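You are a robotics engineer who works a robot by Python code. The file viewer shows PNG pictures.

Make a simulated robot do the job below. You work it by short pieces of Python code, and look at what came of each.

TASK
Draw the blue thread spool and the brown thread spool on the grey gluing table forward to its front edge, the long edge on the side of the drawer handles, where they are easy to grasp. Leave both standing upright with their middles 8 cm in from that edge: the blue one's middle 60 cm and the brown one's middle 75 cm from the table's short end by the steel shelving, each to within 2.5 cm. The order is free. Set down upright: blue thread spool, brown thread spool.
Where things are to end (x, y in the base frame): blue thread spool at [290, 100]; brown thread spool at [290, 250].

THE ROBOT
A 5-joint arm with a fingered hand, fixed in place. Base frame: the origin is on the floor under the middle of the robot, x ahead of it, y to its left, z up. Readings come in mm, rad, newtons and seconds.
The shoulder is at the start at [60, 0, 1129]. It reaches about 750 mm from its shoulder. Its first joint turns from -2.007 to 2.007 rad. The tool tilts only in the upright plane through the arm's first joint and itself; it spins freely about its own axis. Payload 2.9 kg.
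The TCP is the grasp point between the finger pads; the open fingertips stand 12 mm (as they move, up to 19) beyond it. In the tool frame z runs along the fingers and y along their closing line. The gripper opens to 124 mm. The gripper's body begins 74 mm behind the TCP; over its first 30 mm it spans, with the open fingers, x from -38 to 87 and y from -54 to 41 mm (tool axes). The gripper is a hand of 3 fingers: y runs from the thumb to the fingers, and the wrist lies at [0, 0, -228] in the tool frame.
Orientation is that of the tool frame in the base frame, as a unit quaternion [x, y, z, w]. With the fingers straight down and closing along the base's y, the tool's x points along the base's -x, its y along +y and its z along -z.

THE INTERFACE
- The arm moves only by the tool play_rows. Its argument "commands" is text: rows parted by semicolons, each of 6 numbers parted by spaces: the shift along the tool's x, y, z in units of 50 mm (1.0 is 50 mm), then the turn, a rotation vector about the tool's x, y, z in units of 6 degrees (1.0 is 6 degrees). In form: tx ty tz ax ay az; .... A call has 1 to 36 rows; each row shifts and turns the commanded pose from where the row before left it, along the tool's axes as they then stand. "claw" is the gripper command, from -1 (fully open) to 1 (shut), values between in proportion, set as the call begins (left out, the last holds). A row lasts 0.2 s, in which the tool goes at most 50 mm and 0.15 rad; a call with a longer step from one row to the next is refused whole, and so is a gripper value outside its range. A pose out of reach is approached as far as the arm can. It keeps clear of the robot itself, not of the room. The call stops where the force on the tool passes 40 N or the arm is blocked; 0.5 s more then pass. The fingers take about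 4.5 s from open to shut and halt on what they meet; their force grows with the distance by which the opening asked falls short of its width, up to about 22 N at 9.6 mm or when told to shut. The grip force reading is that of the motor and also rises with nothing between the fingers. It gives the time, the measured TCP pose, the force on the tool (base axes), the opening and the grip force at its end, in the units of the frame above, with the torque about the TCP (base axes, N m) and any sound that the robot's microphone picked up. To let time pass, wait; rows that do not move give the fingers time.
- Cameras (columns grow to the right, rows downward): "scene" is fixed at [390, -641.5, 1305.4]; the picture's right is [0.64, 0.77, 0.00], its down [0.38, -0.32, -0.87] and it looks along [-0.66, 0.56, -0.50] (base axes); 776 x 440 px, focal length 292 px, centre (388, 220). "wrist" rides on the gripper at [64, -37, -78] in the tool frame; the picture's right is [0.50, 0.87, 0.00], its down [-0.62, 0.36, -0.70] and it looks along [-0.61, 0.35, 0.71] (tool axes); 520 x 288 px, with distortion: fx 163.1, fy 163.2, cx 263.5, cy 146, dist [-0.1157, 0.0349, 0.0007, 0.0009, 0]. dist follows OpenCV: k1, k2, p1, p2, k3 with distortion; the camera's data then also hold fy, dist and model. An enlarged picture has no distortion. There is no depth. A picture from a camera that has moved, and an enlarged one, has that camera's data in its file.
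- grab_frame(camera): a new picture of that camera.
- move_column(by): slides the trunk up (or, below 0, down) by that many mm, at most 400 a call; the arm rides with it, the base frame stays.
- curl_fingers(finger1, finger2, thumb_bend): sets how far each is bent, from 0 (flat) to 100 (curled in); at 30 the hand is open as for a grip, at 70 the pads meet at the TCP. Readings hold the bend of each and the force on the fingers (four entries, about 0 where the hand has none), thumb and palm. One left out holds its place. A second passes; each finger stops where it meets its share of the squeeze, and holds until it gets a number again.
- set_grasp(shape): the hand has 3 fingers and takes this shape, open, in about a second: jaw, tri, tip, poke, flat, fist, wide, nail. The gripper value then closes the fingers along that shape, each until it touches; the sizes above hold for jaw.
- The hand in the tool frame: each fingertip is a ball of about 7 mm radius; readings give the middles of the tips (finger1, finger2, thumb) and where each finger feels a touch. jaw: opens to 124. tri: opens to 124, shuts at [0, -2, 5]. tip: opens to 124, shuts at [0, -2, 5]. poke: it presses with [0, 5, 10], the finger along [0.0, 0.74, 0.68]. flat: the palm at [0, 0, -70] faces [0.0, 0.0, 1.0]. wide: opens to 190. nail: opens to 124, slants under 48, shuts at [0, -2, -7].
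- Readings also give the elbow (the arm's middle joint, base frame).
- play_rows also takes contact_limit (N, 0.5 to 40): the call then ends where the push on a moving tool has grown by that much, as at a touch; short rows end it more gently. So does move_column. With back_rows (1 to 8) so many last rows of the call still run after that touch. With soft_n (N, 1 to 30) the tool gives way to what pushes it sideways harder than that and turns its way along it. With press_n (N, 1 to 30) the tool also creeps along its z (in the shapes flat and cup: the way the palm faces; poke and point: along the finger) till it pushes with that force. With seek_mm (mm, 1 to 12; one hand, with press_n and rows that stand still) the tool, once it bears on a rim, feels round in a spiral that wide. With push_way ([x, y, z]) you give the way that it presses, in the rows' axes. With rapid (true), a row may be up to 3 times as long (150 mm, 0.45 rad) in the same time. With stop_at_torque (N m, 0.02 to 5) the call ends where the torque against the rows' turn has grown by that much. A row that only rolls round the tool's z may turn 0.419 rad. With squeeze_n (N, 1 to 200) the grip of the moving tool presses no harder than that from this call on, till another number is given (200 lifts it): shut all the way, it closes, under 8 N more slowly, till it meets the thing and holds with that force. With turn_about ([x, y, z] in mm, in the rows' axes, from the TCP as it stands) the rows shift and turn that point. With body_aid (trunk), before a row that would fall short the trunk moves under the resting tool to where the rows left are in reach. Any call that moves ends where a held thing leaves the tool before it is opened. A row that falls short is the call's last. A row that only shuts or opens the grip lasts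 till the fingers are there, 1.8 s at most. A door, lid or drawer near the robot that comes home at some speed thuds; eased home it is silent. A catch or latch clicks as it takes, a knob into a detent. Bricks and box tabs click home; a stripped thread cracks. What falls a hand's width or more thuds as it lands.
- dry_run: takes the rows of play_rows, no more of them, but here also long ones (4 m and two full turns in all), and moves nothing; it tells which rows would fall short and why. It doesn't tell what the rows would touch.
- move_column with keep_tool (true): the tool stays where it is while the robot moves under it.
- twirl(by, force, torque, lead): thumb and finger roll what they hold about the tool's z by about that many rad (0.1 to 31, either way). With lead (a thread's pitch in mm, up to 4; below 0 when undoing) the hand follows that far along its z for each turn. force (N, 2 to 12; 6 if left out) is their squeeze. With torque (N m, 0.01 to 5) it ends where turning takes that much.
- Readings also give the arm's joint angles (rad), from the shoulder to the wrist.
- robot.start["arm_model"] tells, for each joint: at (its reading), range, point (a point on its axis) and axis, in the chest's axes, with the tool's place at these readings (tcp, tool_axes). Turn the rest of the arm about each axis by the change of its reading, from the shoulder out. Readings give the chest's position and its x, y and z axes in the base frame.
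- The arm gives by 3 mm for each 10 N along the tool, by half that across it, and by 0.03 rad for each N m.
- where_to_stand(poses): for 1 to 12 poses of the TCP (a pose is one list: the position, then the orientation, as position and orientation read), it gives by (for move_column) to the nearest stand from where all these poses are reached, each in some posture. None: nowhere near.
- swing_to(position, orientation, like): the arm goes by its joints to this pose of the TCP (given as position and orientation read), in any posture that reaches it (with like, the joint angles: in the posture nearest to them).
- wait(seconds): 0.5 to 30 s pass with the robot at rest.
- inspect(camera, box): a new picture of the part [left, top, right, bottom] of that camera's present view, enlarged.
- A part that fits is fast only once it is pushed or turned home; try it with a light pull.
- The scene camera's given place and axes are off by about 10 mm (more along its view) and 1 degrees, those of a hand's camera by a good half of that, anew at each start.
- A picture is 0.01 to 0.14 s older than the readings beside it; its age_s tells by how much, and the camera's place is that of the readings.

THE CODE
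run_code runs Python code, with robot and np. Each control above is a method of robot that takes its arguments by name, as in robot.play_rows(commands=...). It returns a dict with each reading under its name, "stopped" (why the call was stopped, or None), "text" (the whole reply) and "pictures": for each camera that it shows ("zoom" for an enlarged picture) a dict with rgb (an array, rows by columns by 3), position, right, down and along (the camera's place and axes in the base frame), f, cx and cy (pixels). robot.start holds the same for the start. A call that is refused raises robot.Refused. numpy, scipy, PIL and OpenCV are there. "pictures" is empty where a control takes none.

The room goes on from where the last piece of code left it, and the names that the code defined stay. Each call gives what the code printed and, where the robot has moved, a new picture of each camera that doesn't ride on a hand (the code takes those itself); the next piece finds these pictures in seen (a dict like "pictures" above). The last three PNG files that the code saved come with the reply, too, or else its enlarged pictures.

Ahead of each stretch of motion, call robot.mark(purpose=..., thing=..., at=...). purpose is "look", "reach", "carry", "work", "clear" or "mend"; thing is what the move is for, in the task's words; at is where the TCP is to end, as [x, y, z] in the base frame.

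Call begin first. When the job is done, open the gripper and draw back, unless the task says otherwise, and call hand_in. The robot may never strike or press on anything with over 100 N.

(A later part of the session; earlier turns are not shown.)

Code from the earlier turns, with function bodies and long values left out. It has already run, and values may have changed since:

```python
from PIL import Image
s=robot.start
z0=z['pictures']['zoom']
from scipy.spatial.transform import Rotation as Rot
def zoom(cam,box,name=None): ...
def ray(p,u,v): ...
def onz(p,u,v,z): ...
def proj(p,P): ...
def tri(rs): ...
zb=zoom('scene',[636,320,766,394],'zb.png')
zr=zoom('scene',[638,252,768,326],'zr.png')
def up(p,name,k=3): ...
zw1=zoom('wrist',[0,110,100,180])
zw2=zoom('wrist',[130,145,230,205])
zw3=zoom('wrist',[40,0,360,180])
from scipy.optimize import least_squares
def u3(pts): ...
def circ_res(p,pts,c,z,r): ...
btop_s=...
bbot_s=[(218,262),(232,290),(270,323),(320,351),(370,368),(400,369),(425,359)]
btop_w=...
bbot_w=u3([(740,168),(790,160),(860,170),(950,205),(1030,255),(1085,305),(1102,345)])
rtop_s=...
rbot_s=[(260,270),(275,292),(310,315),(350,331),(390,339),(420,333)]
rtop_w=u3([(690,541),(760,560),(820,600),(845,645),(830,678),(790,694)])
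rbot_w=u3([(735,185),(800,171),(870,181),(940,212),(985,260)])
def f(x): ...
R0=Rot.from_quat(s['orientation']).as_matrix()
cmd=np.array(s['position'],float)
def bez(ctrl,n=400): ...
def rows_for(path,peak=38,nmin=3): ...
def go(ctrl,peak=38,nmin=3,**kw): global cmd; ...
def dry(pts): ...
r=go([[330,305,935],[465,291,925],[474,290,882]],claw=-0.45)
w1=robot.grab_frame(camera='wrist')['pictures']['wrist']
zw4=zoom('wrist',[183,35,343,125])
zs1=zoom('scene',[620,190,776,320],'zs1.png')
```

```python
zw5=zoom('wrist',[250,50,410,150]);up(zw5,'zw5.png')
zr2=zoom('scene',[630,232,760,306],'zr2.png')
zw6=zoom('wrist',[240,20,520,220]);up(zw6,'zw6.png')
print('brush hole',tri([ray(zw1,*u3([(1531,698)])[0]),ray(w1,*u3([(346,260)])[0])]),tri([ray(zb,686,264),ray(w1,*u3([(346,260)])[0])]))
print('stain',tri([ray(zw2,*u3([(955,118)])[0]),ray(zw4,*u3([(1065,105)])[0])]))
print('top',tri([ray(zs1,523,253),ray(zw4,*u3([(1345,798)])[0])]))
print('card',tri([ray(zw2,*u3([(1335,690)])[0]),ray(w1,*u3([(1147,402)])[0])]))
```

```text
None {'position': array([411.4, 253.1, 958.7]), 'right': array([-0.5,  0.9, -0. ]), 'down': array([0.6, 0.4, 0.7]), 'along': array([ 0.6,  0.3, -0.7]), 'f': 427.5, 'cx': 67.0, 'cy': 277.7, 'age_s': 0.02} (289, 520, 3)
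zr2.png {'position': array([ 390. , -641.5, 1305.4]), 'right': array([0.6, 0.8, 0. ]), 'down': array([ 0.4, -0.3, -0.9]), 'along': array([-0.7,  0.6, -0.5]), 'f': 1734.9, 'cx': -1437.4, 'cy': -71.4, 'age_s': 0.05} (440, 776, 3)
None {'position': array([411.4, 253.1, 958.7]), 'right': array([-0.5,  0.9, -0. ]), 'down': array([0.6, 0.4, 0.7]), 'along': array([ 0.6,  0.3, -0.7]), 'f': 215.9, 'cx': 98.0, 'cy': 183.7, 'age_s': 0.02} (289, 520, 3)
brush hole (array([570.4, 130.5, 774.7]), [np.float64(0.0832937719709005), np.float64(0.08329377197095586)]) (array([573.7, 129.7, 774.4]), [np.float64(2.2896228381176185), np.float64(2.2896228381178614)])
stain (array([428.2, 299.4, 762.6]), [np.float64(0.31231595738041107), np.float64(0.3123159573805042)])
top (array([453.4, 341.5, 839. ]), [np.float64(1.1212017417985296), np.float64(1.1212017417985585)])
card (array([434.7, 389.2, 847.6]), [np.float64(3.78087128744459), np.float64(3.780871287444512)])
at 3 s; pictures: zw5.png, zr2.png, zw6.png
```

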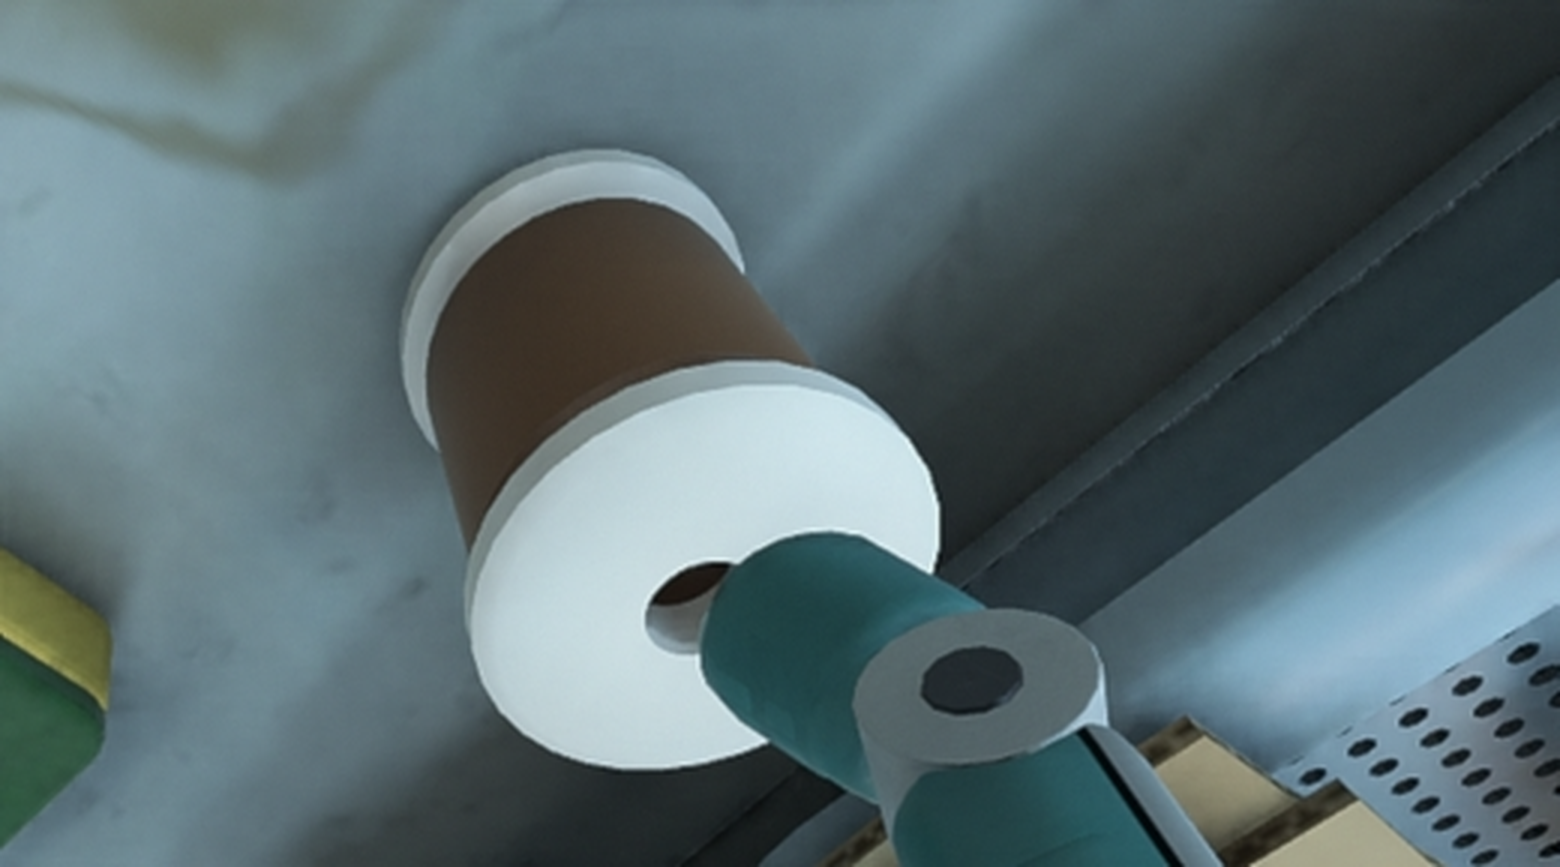

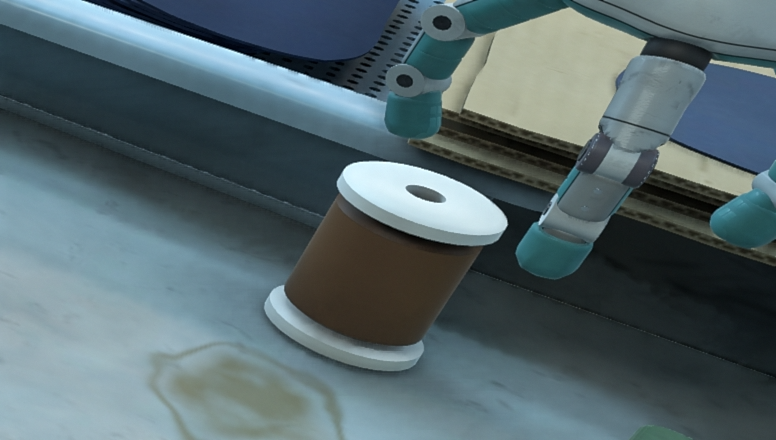

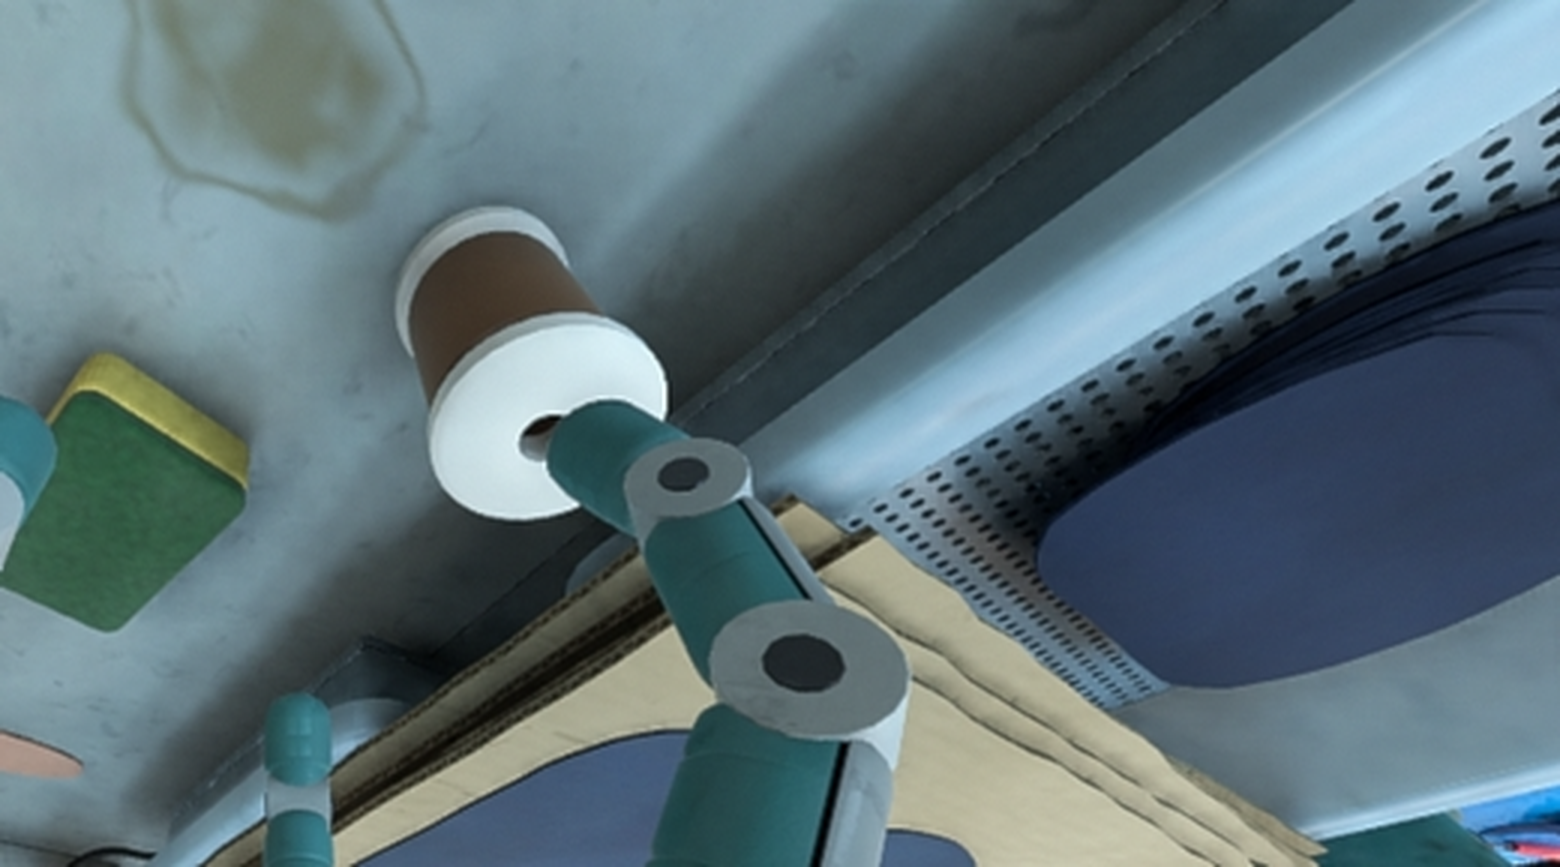

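```python
top_w=u3([(478,600),(510,520),(580,445),(670,400),(770,385),(860,405),(920,460),(940,530),(760,747),(680,768),(600,766),(520,730),(475,660)])
bot_w=u3([(402,340),(420,265),(470,203),(540,160),(610,149),(670,165)])
top_s=[(343,175),(355,163),(380,161),(420,168),(460,184),(495,207),(507,226),(495,235),(460,234),(410,220),(365,198)]
bot_s=[(265,312),(290,338),(330,359),(370,370),(410,368)]
def f(x):
    c=x[:2];zt,z0_,r=x[2:]
    return np.r_[.3*np.array(circ_res(zr2,top_s,c,zt,r)),.3*np.array(circ_res(zr2,bot_s,c,z0_,r)),circ_res(zw5,top_w,c,zt,r),circ_res(zw5,bot_w,c,z0_,r)]
r=least_squares(f,[453,341,839,765,26]);print('brown',r.x,r.fun)
print('card low corner',tri([ray(zr2,410,141),ray(zw5,*u3([(1192,730)])[0])]))
print('card up corner',tri([ray(zr2,443,108),ray(zw5,*u3([(1345,793)])[0])]))
for z in (842,848):
    print(z,[onz(zw6,u,v,z) for u,v in u3([(790,497),(640,545),(500,645),(340,755),(170,860)])])
for z in (856,862):
    print(z,[onz(zw6,u,v,z) for u,v in u3([(875,535),(665,632),(500,735),(340,835)])])
print('rim',[onz(zw6,u,v,835) for u,v in u3([(745,445),(1000,270),(1370,5)])])
print('rim0',[onz(zw3,u,v,835) for u,v in u3([(935,862),(1050,740),(1140,645)])])
# finger joints: wrist + scene
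tcp=np.array([474.8,290.7,880.3])
for n,a,b in [('f1 pip',(442,22),(803,662)),('f1 dip',(405,81),(685,473))]:
    P,e=tri([ray(zr2,*a),ray(zw6,*u3([b])[0])]);print(n,P-tcp,e)
```

```text
brown [455.1 343.1 836.5 761.5  25.4] [ 0.9  0.6  0.5  0.4 -0.2 -0.8 -0.7 -0.6 -0.4 -0.   0.6  0.4  0.4  0.3
 -0.1 -0.3 -0.3  0.   0.5  0.3  0.1 -0.1 -0.3 -0.2  0.1  0.2  0.2  0.1
  0.2 -0.   0.1 -0.4 -0.3 -0.3 -0.3]
card low corner (array([443.6, 435.5, 816.4]), [np.float64(0.6170898430165609), np.float64(0.6170898430166784)])
card up corner (array([442.7, 454. , 827.2]), [np.float64(5.91533698129022), np.float64(5.9153369812900305)])
842 [array([437.4, 400.7, 842. ]), array([465.4, 383.3, 842. ]), array([513.6, 381.2, 842. ]), array([592.1, 376. , 842. ]), array([717.2, 360.9, 842. ])]
848 [array([436.1, 393.1, 848. ]), array([462.6, 376.6, 848. ]), array([508.3, 374.6, 848. ]), array([582.8, 369.7, 848. ]), array([701.5, 355.4, 848. ])]
856 [array([431.5, 409.1, 856. ]), array([476.4, 398.1, 856. ]), array([535.3, 397. , 856. ]), array([623.4, 395.3, 856. ])]
862 [array([430.3, 400. , 862. ]), array([472.6, 389.7, 862. ]), array([528.1, 388.6, 862. ]), array([611., 387., 862.])]
rim [array([434.9, 385.8, 835. ]), array([386.5, 390.7, 835. ]), array([341.1, 393.4, 835. ])]
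rim0 [array([378.1, 396.1, 835. ]), array([278. , 403.1, 835. ]), array([221.5, 407.1, 835. ])]
f1 pip [-47.9  16.2  48.1] [np.float64(0.8544401149927642), np.float64(0.8544401149926396)]
f1 dip [-46.4  27.6  14.5] [np.float64(1.3777513896934923), np.float64(1.377751389693424)]
at 3 s; pictures: none, as the robot has not moved
```

```python
from PIL import ImageDraw
def overlay(p,pts,name,k=3,rad=7):
    im=Image.fromarray(p['rgb']).resize((p['rgb'].shape[1]*k,p['rgb'].shape[0]*k),Image.LANCZOS);d=ImageDraw.Draw(im)
    for P in pts:
        P=np.array(P,float);v=P-p['position'];v/=np.linalg.norm(v);a=np.cross(v,[0,0,1]);a/=np.linalg.norm(a);b=np.cross(v,a)
        t=np.linspace(0,2*np.pi,30)[:,None];q=(proj(p,P+rad*(np.cos(t)*a+np.sin(t)*b))+.5)*k-.5
        d.line([tuple(x) for x in q],fill=(255,0,0),width=2)
    im.save(name)
Rt=Rot.from_quat([0,1,-0.001,-0.001]).as_matrix()
tips=tcp+np.array([[43.7, 25.9, 5], [-44.2, 26.2, 5], [0.2, -52.0, 5]])@Rt.T
overlay(w1,tips,'o1.png');overlay(zs1,tips,'o2.png',2)
zw7=zoom('wrist',[330,110,440,175]);up(zw7,'zw7.png')
# finger joints in their radial planes from the wrist camera
for n,(u,v),ang in [('f1 pip',(1152,516),150),('f1 dip',(1072,380),150),('th pip',(436,516),270),('th dip',(549,395),270)]:
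    e=np.array([np.cos(np.radians(ang)),np.sin(np.radians(ang)),0]);nrm=np.cross([0,0,1],e)
    o,d=ray(w1,*u3([(u,v)])[0]);sg=np.sign((o-tcp)@nrm)
    P=o+d*((tcp+sg*8*nrm-o)@nrm)/(d@nrm);print(n,(P-tcp)@e,(P-tcp)[2])
```

```text
None {'position': array([411.4, 253.1, 958.7]), 'right': array([-0.5,  0.9, -0. ]), 'down': array([0.6, 0.4, 0.7]), 'along': array([ 0.6,  0.3, -0.7]), 'f': 658.4, 'cx': -268.9, 'cy': 160.8, 'age_s': 0.02} (289, 520, 3)
f1 pip 49.708252612045314 47.764946730489896
f1 dip 50.297711019590984 23.697779396441774
th pip 50.81476389520628 48.317094449084834
th dip 46.3524454040716 24.885168281525466
at 3 s; pictures: o1.png, o2.png, zw7.png
```

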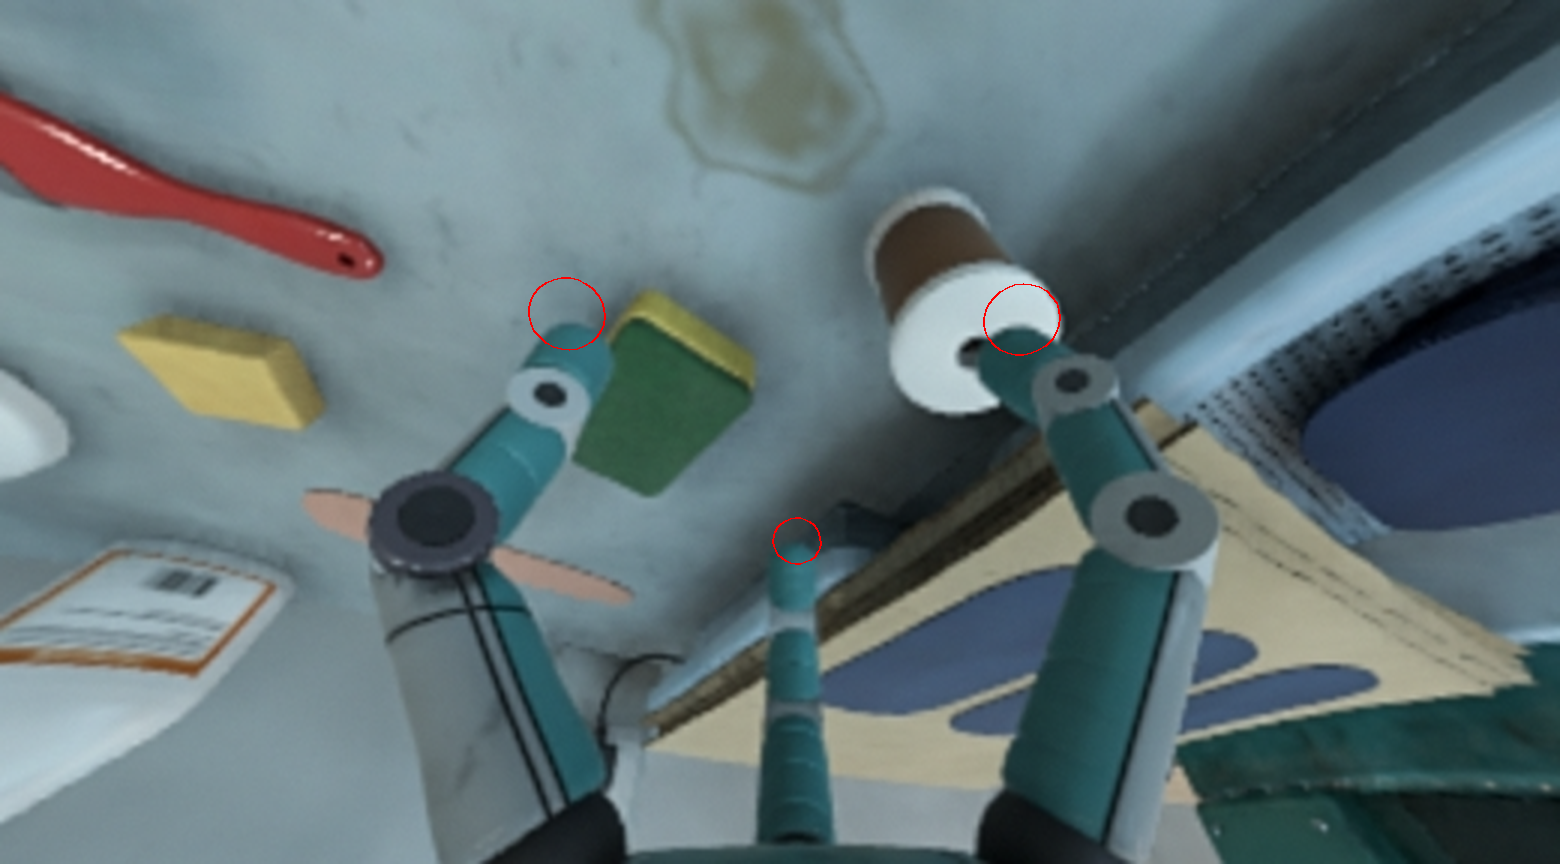

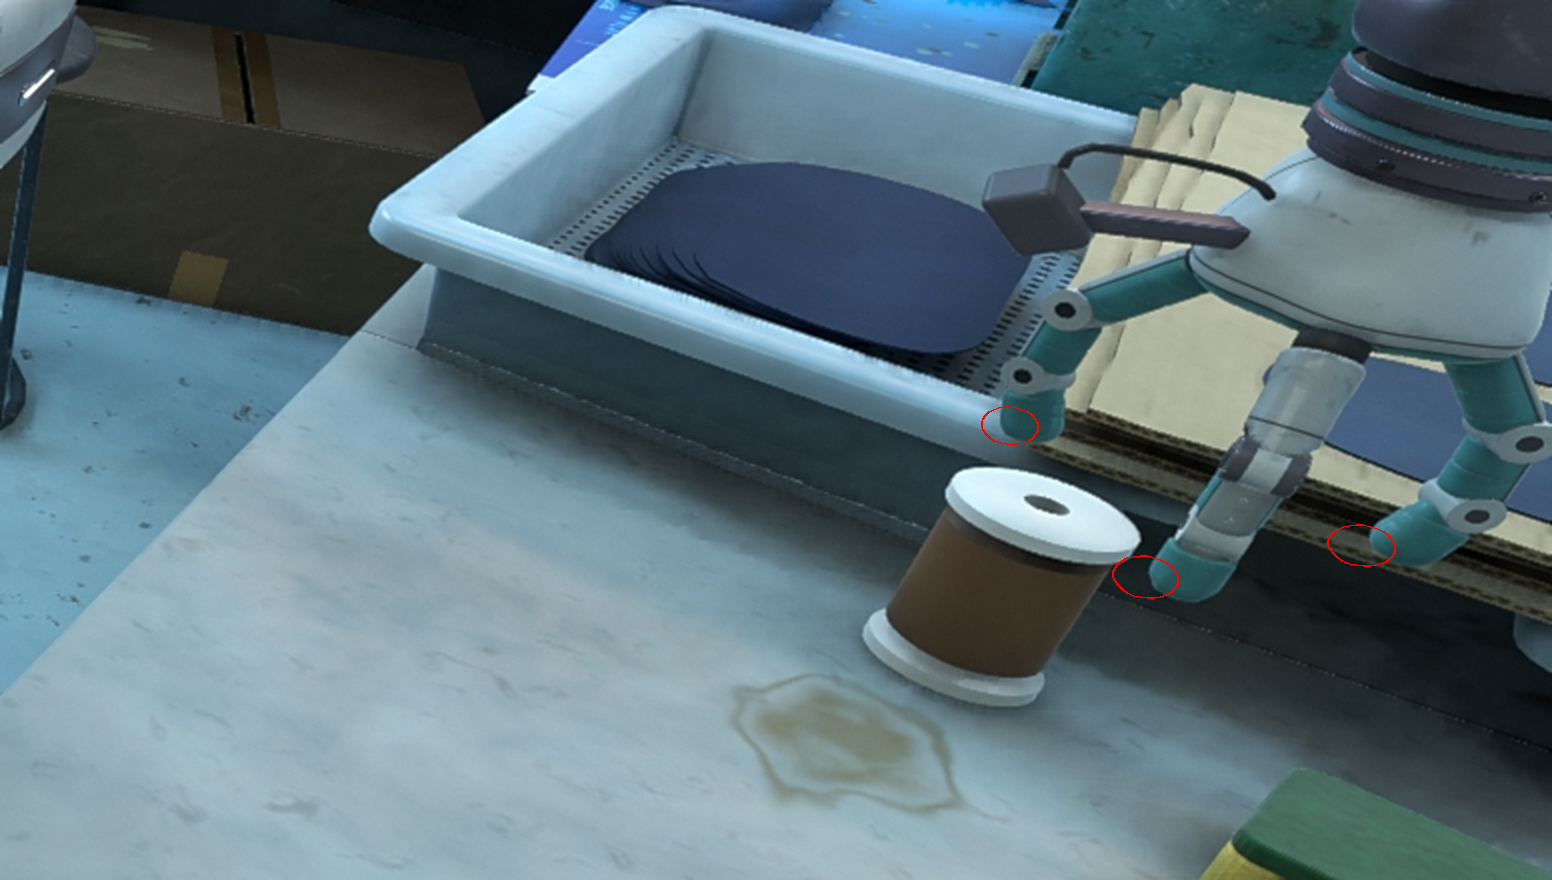

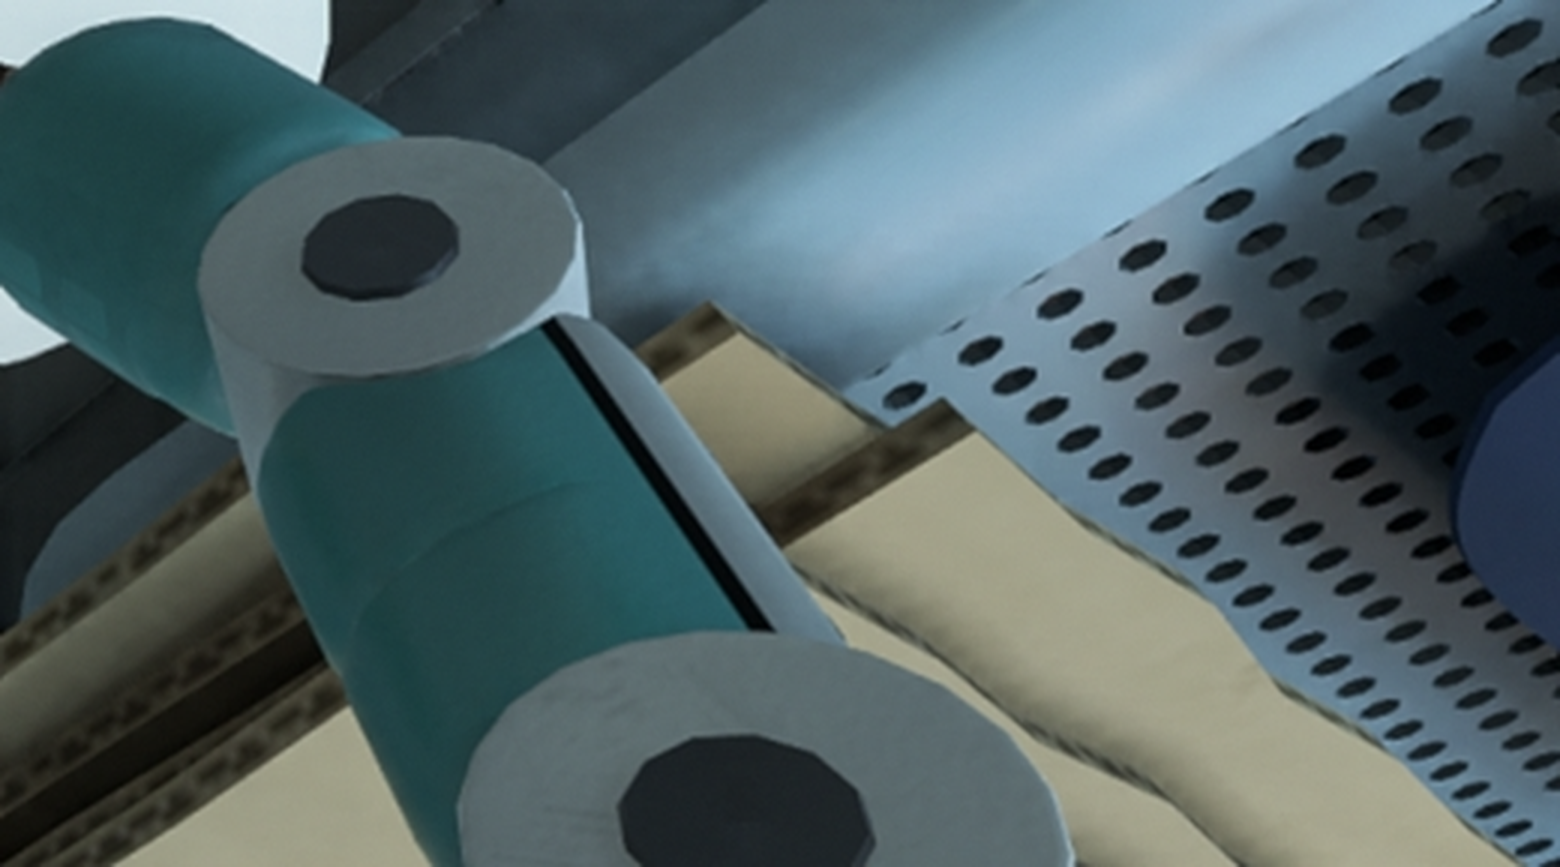

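```python
def corr(p,x):
    q=dict(p);M=np.stack([p['right'],p['down'],p['along']],1)
    e=x[:6] if abs(p['position'][1]+641.5)<1 else x[6:12]
    q['position']=np.array(p['position'])+M@e[:3]
    M2=M@Rot.from_rotvec(np.radians(e[3:])).as_matrix()
    q['right'],q['down'],q['along']=M2.T
    return q
U=lambda u,v:u3([(u,v)])[0]
feats={
 'brush':[(zb,(686,264)),(zw1,U(1531,698)),(w1,U(346,260))],
 'stain':[(zw2,U(955,118)),(zw4,U(1065,105))],
 'blue':[(zb,(439,139)),(zw1,U(436,594))],
 'brown':[(zr2,(426,194)),(zw5,U(703,608))],
 'seam':[(zw3,U(1207,575)),(zs1,(180,165))],
 'card1':[(zr2,(408,146)),(zw7,U(710,302)),(zw2,U(1335,688))],
 'card2':[(zw7,U(945,400)),(zw2,U(1410,703))],
 'sponge':[(zr,(542,373)),(zw4,U(322,695))],
}
known=[(w1,U(571,360),tips[2]),(w1,U(1016,361),tips[0]),(w1,U(792,567),tips[1]),
       (zs1,(516,209),tips[0]),(zs1,(594,287),tips[2]),(zs1,(704,271),tips[1])]
edge=[(zw3,q) for q in u3([(140,3),(500,200),(900,410),(1205,575)])]+[(z0,q) for q in [(100,433),(262,267),(350,175)]]+[(zs1,(0,348)),(zs1,(180,165))]
names=list(feats)
def ang(p,uv,P):
    o,d=ray(p,*uv);v=P-o;return np.cross(d,v/np.linalg.norm(v))
def F(x):
    res=[x[:3]/[7,7,12],x[3:6]/.7,x[6:9]/[4,4,7],x[9:12]/.4]
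    zt,ex,dl,rad,H=x[12:17];res+=[[(ex-210)/4,dl/1.5]]
    P=dict(zip(names,x[17:].reshape(-1,3)))
    for n in names:
        for p,uv in feats[n]: res.append(ang(corr(p,x),uv,P[n])/(.001 if p['position'][1]<-600 else .003))
    for p,uv,Q in known: res.append(ang(corr(p,x),uv,Q+[0,0,dl])/(.002 if p['position'][1]<-600 else .012))
    for p,uv in edge: res.append([(onz(corr(p,x),*uv,zt)[0]-ex)/2])
    res.append([P['stain'][2]-zt,(P['seam'][2]-zt)/1.5,P['brown'][2]-zt-H,(P['blue'][2]-zt-H)/2])
    for p,a,b,n,sg in [(zr2,top_s,bot_s,'brown',4),(zw5,top_w,bot_w,'brown',1),(zb,btop_s,bbot_s,'blue',4),(zw1,btop_w,bbot_w,'blue',4)]:
        q=corr(p,x);res+= [np.array(circ_res(q,a,P[n][:2],P[n][2],rad))/sg,np.array(circ_res(q,b,P[n][:2],zt,rad))/sg]
    return np.concatenate(res)
x0=np.r_[np.zeros(12),763,212,0,25.5,74,np.concatenate([tri([ray(p,*uv) for p,uv in feats[n]])[0] for n in names])]
sol=least_squares(F,x0,loss='soft_l1');X=sol.x
sd=np.sqrt(np.diag(np.linalg.inv(sol.jac.T@sol.jac)))
print(sol.cost,X[:6],X[6:12],X[12:17],sd[12:17])
for n,P,e in zip(names,X[17:].reshape(-1,3),sd[17:].reshape(-1,3)):print(n,P,e)
print(sol.fun)
zc=X[17:].reshape(-1,3)[5,2]
print([onz(corr(zw6,X),u,v,zc) for u,v in u3([(790,497),(640,545),(500,645),(340,755),(170,860)])])
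```

```text
43.668544119645986 [ 2.6  2.1 11.2  1.   0.1  0.9] [ 0.6 -8.7 -2.1 -0.1 -0.1 -0.5] [761.6 214.1   0.5  24.6  74.6] [2.3 1.5 1.6 0.4 1.3]
brush [564.2 127.6 772.4] [1.5 1.7 2.3]
stain [421.5 295.  761. ] [1.3 1.4 2.5]
blue [490.9  37.3 836.5] [1.5 2.2 2.3]
brown [446.9 336.6 836.1] [1.1 1.7 2.2]
seam [214.5 441.3 760.8] [1.6 2.2 2.7]
card1 [428.3 386.9 841.2] [1.4 3.  3.1]
card2 [422.5 396.4 853.5] [1.3 2.  2.6]
sponge [520.5 245.2 787.9] [1.4 1.3 2.4]
[ 0.4  0.3  0.9  1.5  0.2  1.3  0.2 -2.2 -0.3 -0.1 -0.2 -1.1  1.   0.3
  0.1 -0.   0.  -0.1  0.6 -0.6  0.  -0.2  0.2 -0.6 -0.7 -0.7  0.4  0.1
  0.1 -1.3  0.1 -0.2  0.6  0.9 -0.1 -1.6 -0.2 -0.6 -0.9  0.4 -0.  -0.4
  0.3 -0.   1.1  0.  -0.3  6.4  2.7  6.6 -4.4 -0.  -1.   1.  -0.8  1.7
 -0.8  0.2  0.1  2.4 -8.6  0.4  0.3 -0.3 -0.4 -0.   0.3 -0.  -0.2  0.
 -0.2  0.8 -0.7 -0.3  0.3 -0.1  0.3 -0.9 -0.2 -0.6 -0.7  0.3  0.5 -0.2
  0.4  0.9 -0.5  0.2 -0.2  0.4  0.3  0.3 -0.5 -0.   0.3 -0.6 -0.5 -0.1
  0.2  0.3  0.3  0.5  0.6  0.2 -0.2 -0.1  0.   0.  -0.1  0.1  0.2 -0.
 -0.1 -0.2 -0.1 -0.1  0.3  0.8  0.7  0.5  0.2 -0.2 -0.4 -0.6 -0.4 -0.3
 -0.1  0.2  0.3  0.1 -0.5 -0.6 -0.7 -0.6  0.2  0.1  0.  -0.1 -0.3 -0.3
 -0.2 -0.   0.1  0.2  0.4  0.4  0.4  0.2  0.2  0.4  0.2  0.   0.1  0.1
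  0.3  0.   0.   0.3  0.6  0.6  0.4  0.2  0.2  0.3  0.4  0.2  0.   0.
 -0.1 -0.2 -0.2 -0.3 -0.4 -0.2  0.1]
[array([429.3, 391.5, 841.2]), array([456.4, 375.1, 841.2]), array([503.1, 373.5, 841.2]), array([579.5, 369.2, 841.2]), array([702.3, 355.7, 841.2])]
at 3 s; pictures: none, as the robot has not moved
```

```python
feats.pop('card1');feats.pop('card2');names=list(feats)
x0=np.r_[np.zeros(12),763,212,0,25.5,74,np.concatenate([tri([ray(p,*uv) for p,uv in feats[n]])[0] for n in names])]
sol=least_squares(F,x0,loss='soft_l1');X=sol.x
sd=np.sqrt(np.diag(np.linalg.inv(sol.jac.T@sol.jac)))
print(sol.cost,X[:6],X[6:12],X[12:17],sd[12:17])
for n,P,e in zip(names,X[17:].reshape(-1,3),sd[17:].reshape(-1,3)):print(n,P,e)
C=lambda p:corr(p,X)
for a in [(710,302),(945,400)]:
    for b in [(1335,688),(1410,703),(1385,778),(1372,822)]:
        print(a,b,tri([ray(C(zw7),*U(*a)),ray(C(zw2),*U(*b))]))
for b in [(1335,688),(1410,703)]: print(b,tri([ray(C(zr2),408,146),ray(C(zw2),*U(*b))]))
# near long edge of the cardboard: intersect planes from two wrist views
def plane(p,a,b):
    o,d=ray(p,*a);_,d2=ray(p,*b);n=np.cross(d,d2);return o,n/np.linalg.norm(n)
o2,n2=plane(C(zw2),U(1335,688),U(1195,862))
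for q in u3([(640,545),(500,645),(340,755)]):
    o,d=ray(C(zw6),*q);print('edge',o+d*((o2-o)@n2)/(d@n2))
for n,(u,v),a in [('f1 pip',(1152,516),150),('f1 dip',(1072,380),150),('th pip',(436,516),270),('th dip',(549,395),270)]:
    e=np.array([np.cos(np.radians(a)),np.sin(np.radians(a)),0]);nrm=np.cross([0,0,1],e)
    o,d=ray(C(w1),*U(u,v));sg=np.sign((o-tcp)@nrm)
    P=o+d*((tcp+sg*8*nrm-o)@nrm)/(d@nrm);print(n,(P-tcp)@e,(P-tcp)[2])
for n,(u,v),a in [('f1 pip',(533,155),150),('f1 dip',(511,188),150),('f2 pip',(764,222),30),('f2 dip',(738,258),30)]:
    e=np.array([np.cos(np.radians(a)),np.sin(np.radians(a)),0]);nrm=np.cross([0,0,1],e)
    o,d=ray(C(zs1),u,v);sg=np.sign((o-tcp)@nrm)
    P=o+d*((tcp+sg*8*nrm-o)@nrm)/(d@nrm);print(n,(P-tcp)@e,(P-tcp)[2])
```

```text
11.314015268477219 [-1.9  4.9 10.6  1.2  0.3  0.9] [ 0.8 -7.5 -3.7  0.3  0.  -0.2] [759.8 213.1   0.5  25.1  75.1] [2.2 1.5 1.6 0.4 1.3]
brush [564.2 125.9 770.9] [1.5 1.7 2.2]
stain [420.1 295.5 759.5] [1.4 1.3 2.4]
blue [490.6  35.8 834.8] [1.5 2.1 2.3]
brown [446.7 338.3 834.9] [1.2 1.5 2.1]
seam [213.9 442.6 759.2] [1.7 2.1 2.6]
sponge [520.8 245.  786.3] [1.4 1.2 2.3]
(710, 302) (1335, 688) (array([425.9, 385.6, 843. ]), [np.float64(3.3039506057251486), np.float64(3.3039506057250674)])
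(710, 302) (1410, 703) (array([428.5, 397.2, 837.7]), [np.float64(0.051761472198263755), np.float64(0.05176147219824558)])
(710, 302) (1385, 778) (array([428.5, 393.1, 847.1]), [np.float64(4.87388507352806), np.float64(4.873885073528028)])
(710, 302) (1372, 822) (array([428.4, 390.9, 852.3]), [np.float64(7.643805522609484), np.float64(7.643805522609563)])
(945, 400) (1335, 688) (array([418.3, 386.2, 852.6]), [np.float64(8.922284007308756), np.float64(8.922284007308704)])
(945, 400) (1410, 703) (array([420.6, 397.9, 847.8]), [np.float64(6.059560944907701), np.float64(6.059560944907661)])
(945, 400) (1385, 778) (array([421.3, 394.4, 856. ]), [np.float64(1.1019384191613728), np.float64(1.1019384191615962)])
(945, 400) (1372, 822) (array([421.7, 392.5, 860.5]), [np.float64(1.7470593470213942), np.float64(1.7470593470211973)])
(1335, 688) (array([437. , 386.2, 833.5]), [np.float64(0.5970114839726233), np.float64(0.5970114839725793)])
(1410, 703) (array([438.3, 399.1, 829.7]), [np.float64(2.6669469477753363), np.float64(2.6669469477752616)])
edge [460.3 386.8 832.1]
edge [512.6 386.6 830.2]
edge [606.  387.6 823.8]
f1 pip 56.200084039737376 41.15392075473096
f1 dip 56.917640399917374 14.033553737628722
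th pip 55.85689319849132 41.62034755651666
th dip 50.95269385557941 14.947481864927
f1 pip 55.382418314202305 41.2008500380457
f1 dip 56.47644433605768 12.747652649734846
f2 pip 57.876759578564084 40.30915908208544
f2 dip 58.50334882525341 12.095092435316019
at 3 s; pictures: none, as the robot has not moved
```

```python
robot.mark(purpose='reach',thing='brown thread spool',at=[447,337,811])
r=go([[446.3,336,882],[446.3,336,872],[446.3,336,812.5]],peak=24,claw=-0.3)
w2=robot.grab_frame(camera='wrist')['pictures']['wrist']
def ov_spool(p,cs,name,k=3):
    im=Image.fromarray(p['rgb']).resize((p['rgb'].shape[1]*k,p['rgb'].shape[0]*k),Image.LANCZOS);d=ImageDraw.Draw(im)
    t=np.linspace(0,2*np.pi,50)
    for c in cs:
      for z in (c[2],c[2]+75):
        q=(proj(C(p),np.stack([c[0]+25*np.cos(t),c[1]+25*np.sin(t),z+0*t],1))+.5)*k-.5
        d.line([tuple(x) for x in q],fill=(255,0,0),width=1)
    im.save(name)
ov_spool(w2,[[446.7,338.3,760]],'w2.png')
zs2=zoom('scene',[630,220,776,310],'zs2.png')
```

```text
clock: 6.0
position: [445.9, 336.2, 810.9]
orientation: [0.0, 1.0, -0.001, 0.0]
ft_force: [0.5, 0.3, 1.2]
ft_torque: [-0.03, 0.0, 0.03]
finger_gap: 79.6
gripper_force: 0.1
shape: jaw
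bend: [44.0, 44.0, 45.0]
finger forces: [0.0, 0.1, 0.0, 0.1, 0.1, 0.0]
fingertips: [[40.4, 24.0, 5.0], [-40.0, 22.9, 6.1], [0.6, -47.2, 5.3]]
joint angles: [-0.714, 1.487, 0.0, 0.585, 0.0, 1.068, -0.857]
elbow: [284.9, 192.0, 1119.9]
joints allow a turn about the tool's z of: [3.84, -2.094]
trunk travel left (down, up): [-670.0, 320.0]
chest position: [1.1, 2.4, 1129.2]
chest axes: [[1.0, 0.0, -0.0008], [0.0, 1.0, -0.0025], [0.0008, 0.0025, 1.0]]
zs2.png {'position': array([ 390. , -641.5, 1305.4]), 'right': array([0.6, 0.8, 0. ]), 'down': array([ 0.4, -0.3, -0.9]), 'along': array([-0.7,  0.6, -0.5]), 'f': 1426.5, 'cx': -1120.9, 'cy': -0.0, 'age_s': 0.062} (440, 776, 3)
at 6 s; pictures: scene, w2.png, zs2.png
```

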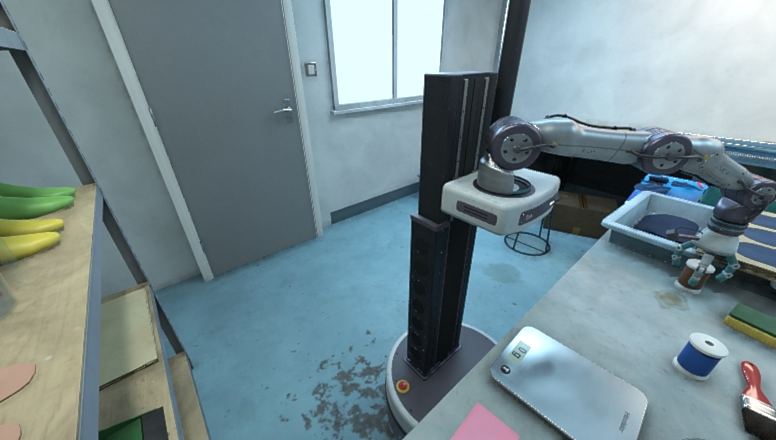

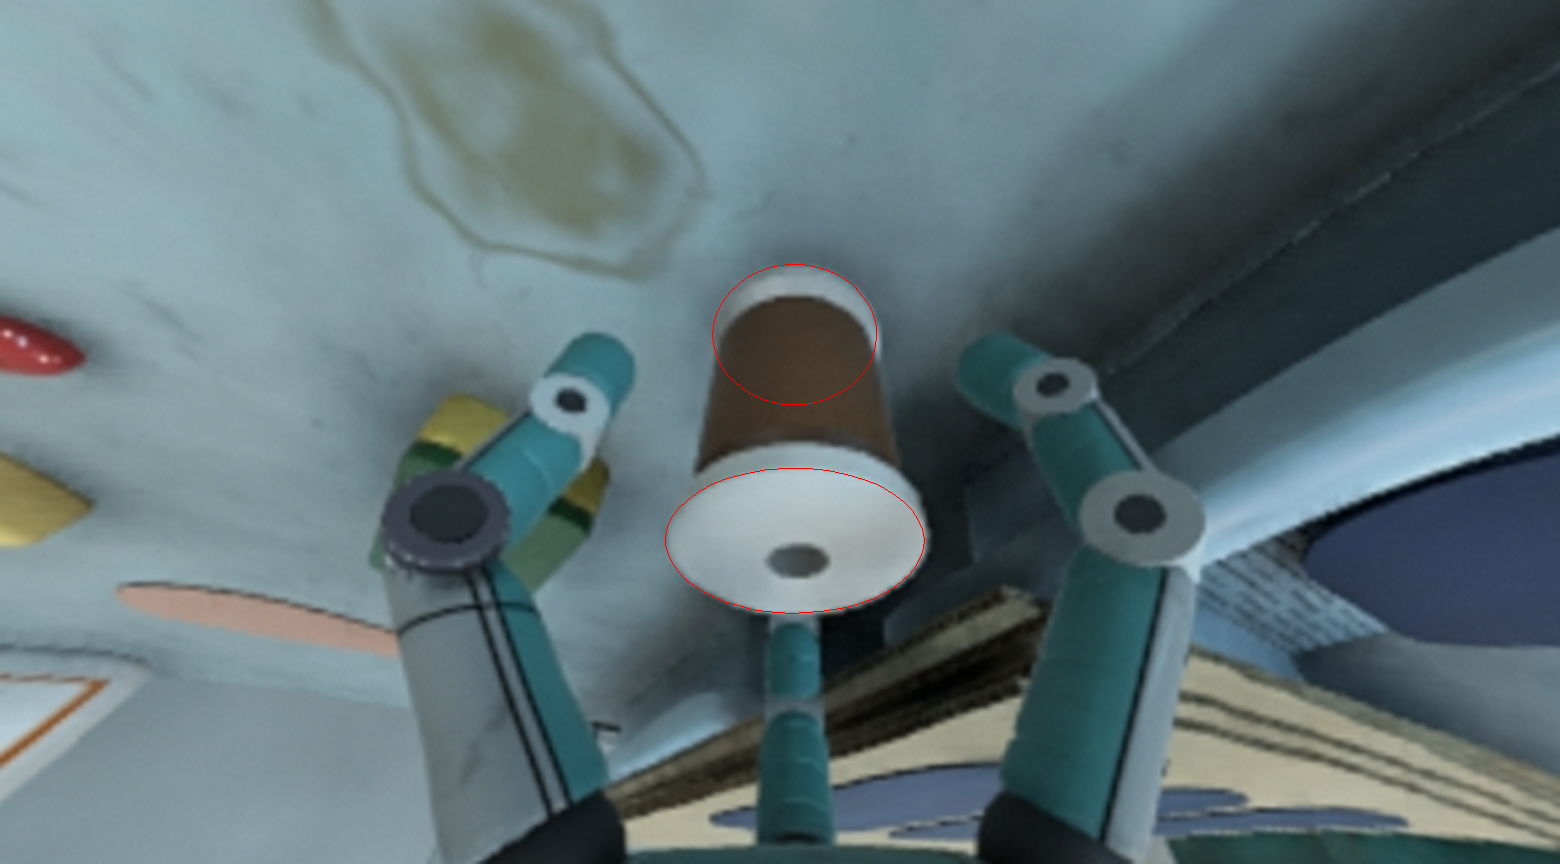

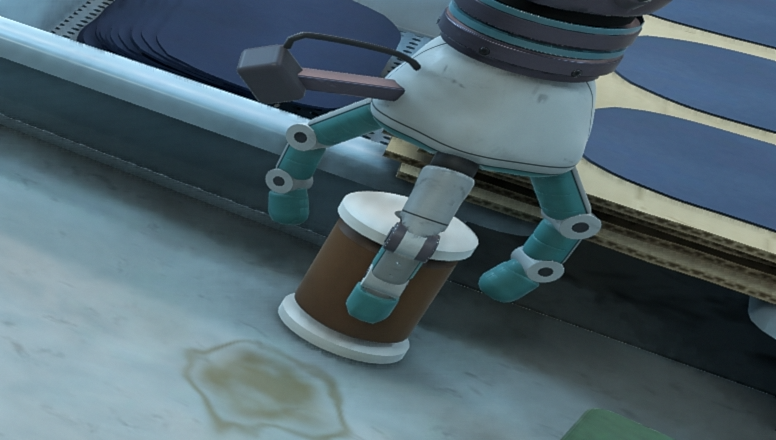

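```python
r=robot.play_rows(commands='0 0 0 0 0 0',claw=1,squeeze_n=12);print(r['text'])
w3=robot.grab_frame(camera='wrist')['pictures']['wrist'];ov_spool(w3,[[446.7,338.3,760]],'w3.png')
```

```text
clock: 8.8
position: [445.9, 336.0, 810.7]
orientation: [0.0, 1.0, -0.001, 0.0]
ft_force: [-0.1, -0.1, -0.6]
mean force: [-0.01, 0.05, 0.15]
ft_torque: [0.0, 0.01, 0.0]
finger_gap: 24.6
gripper_force: 8.7
shape: jaw
bend: [61.0, 62.0, 63.0]
finger forces: [7.2, 6.9, 0.1, 0.0, 7.7, 0.0]
fingertips: [[17.8, 11.1, 4.9], [-17.1, 10.2, 4.8], [-0.5, -16.7, 5.0]]
touch: [[14.5, 9.2, 4.8], [-12.3, 9.7, 4.5], [0.3, -11.8, 5.6]]
joint angles: [-0.714, 1.487, 0.0, 0.586, 0.0, 1.068, -0.857]
elbow: [281.6, 192.9, 1122.7]
joints allow a turn about the tool's z of: [3.84, -2.094]
trunk travel left (down, up): [-670.0, 320.0]
chest position: [1.2, 2.5, 1129.2]
chest axes: [[1.0, 0.0, -0.0009], [0.0, 1.0, -0.0026], [0.0009, 0.0026, 1.0]]
at 9 s; pictures: scene, w3.png
```

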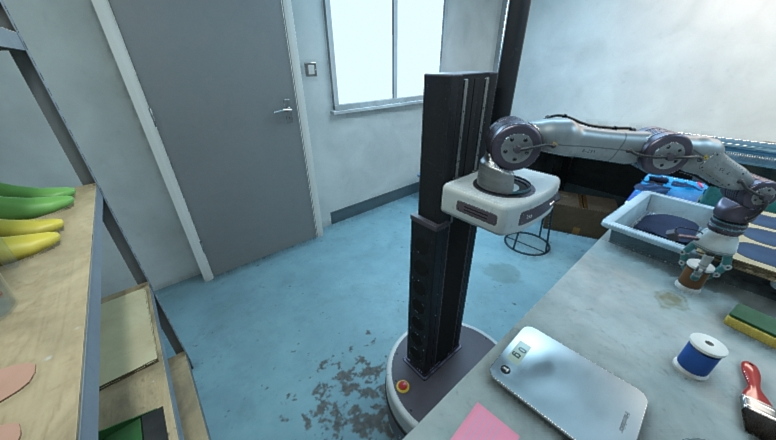

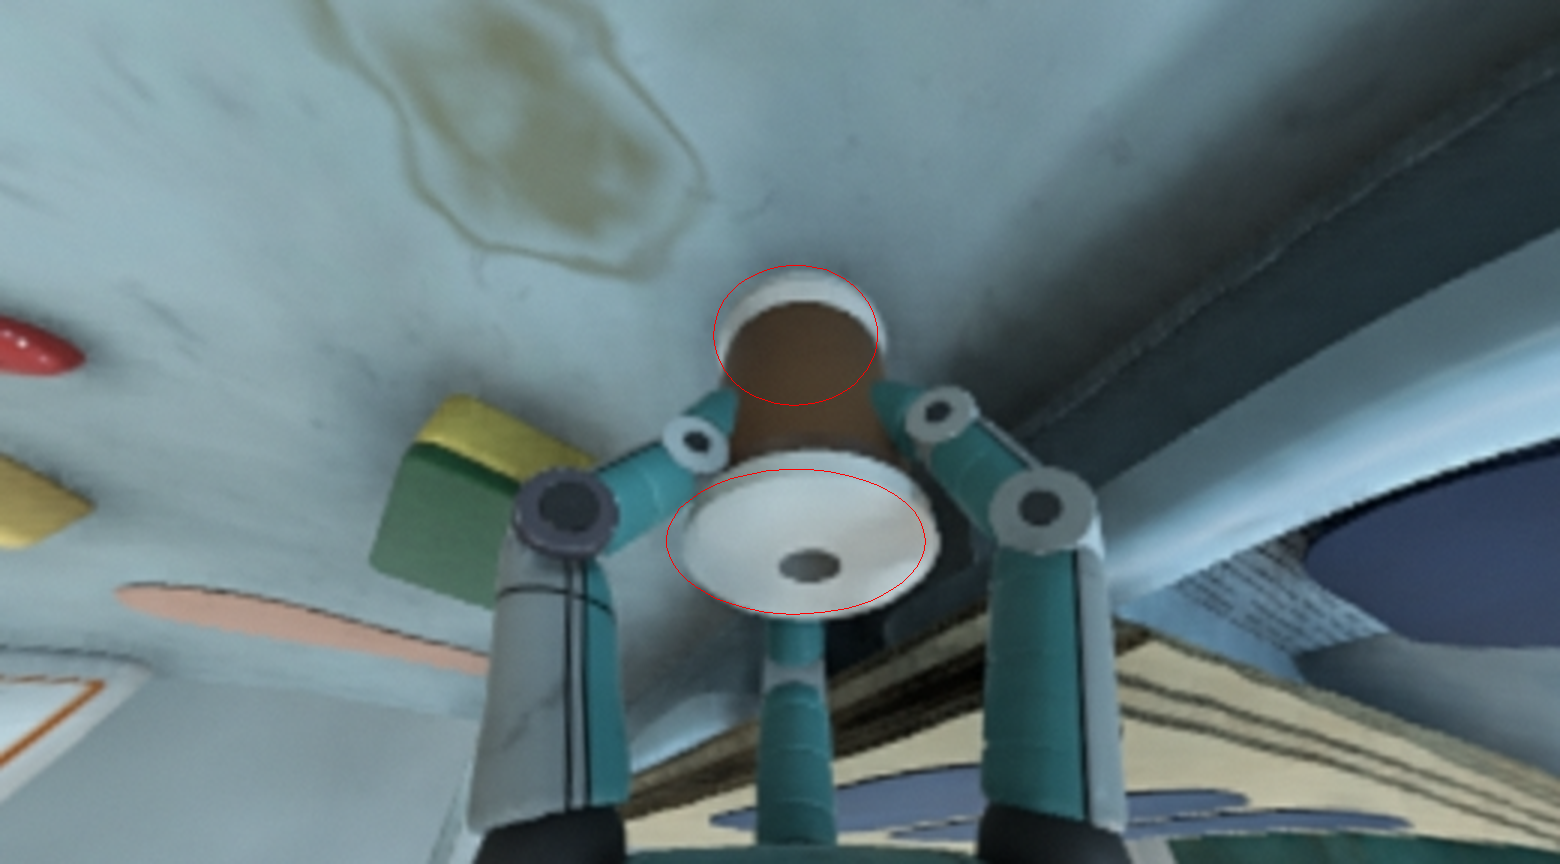

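```python
robot.mark(purpose='carry',thing='brown thread spool',at=[290,246,811])
r=go([[446,333,855],[290,246,860],[290,246,817]],peak=32)
w4=robot.grab_frame(camera='wrist')['pictures']['wrist'];p=np.array(r['position']);ov_spool(w4,[p+[1,4,-51]],'w4.png')
zs3=zoom('scene',[550,195,696,290],'zs3.png')
```

```text
clock: 11.6
position: [288.8, 245.0, 815.0]
orientation: [0.0, 1.0, -0.001, 0.0]
ft_force: [0.2, -0.6, -1.1]
ft_torque: [0.02, 0.0, -0.02]
finger_gap: 24.4
gripper_force: 12.3
shape: jaw
bend: [61.0, 62.0, 63.0]
finger forces: [10.7, 10.1, 0.1, 0.0, 10.2, 0.1]
fingertips: [[18.5, 9.8, 6.3], [-16.7, 9.9, 3.6], [0.4, -15.5, 4.4]]
touch: [[13.6, 8.5, 5.2], [-14.0, 8.8, 5.0], [-0.2, -12.2, 4.8]]
joint angles: [-0.815, 0.99, 0.0, 1.986, 0.0, 0.166, -0.756]
elbow: [242.9, 191.1, 1264.4]
joints allow a turn about the tool's z of: [3.665, -2.094]
trunk travel left (down, up): [-670.0, 320.0]
chest position: [0.6, 1.8, 1128.7]
chest axes: [[1.0, 0.0, -0.0004], [0.0, 1.0, -0.0024], [0.0004, 0.0024, 1.0]]
zs3.png {'position': array([ 390. , -641.5, 1305.4]), 'right': array([0.6, 0.8, 0. ]), 'down': array([ 0.4, -0.3, -0.9]), 'along': array([-0.7,  0.6, -0.5]), 'f': 1351.4, 'cx': -700.4, 'cy': 115.8, 'age_s': 0.081} (440, 776, 3)
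at 12 s; pictures: scene, w4.png, zs3.png
```

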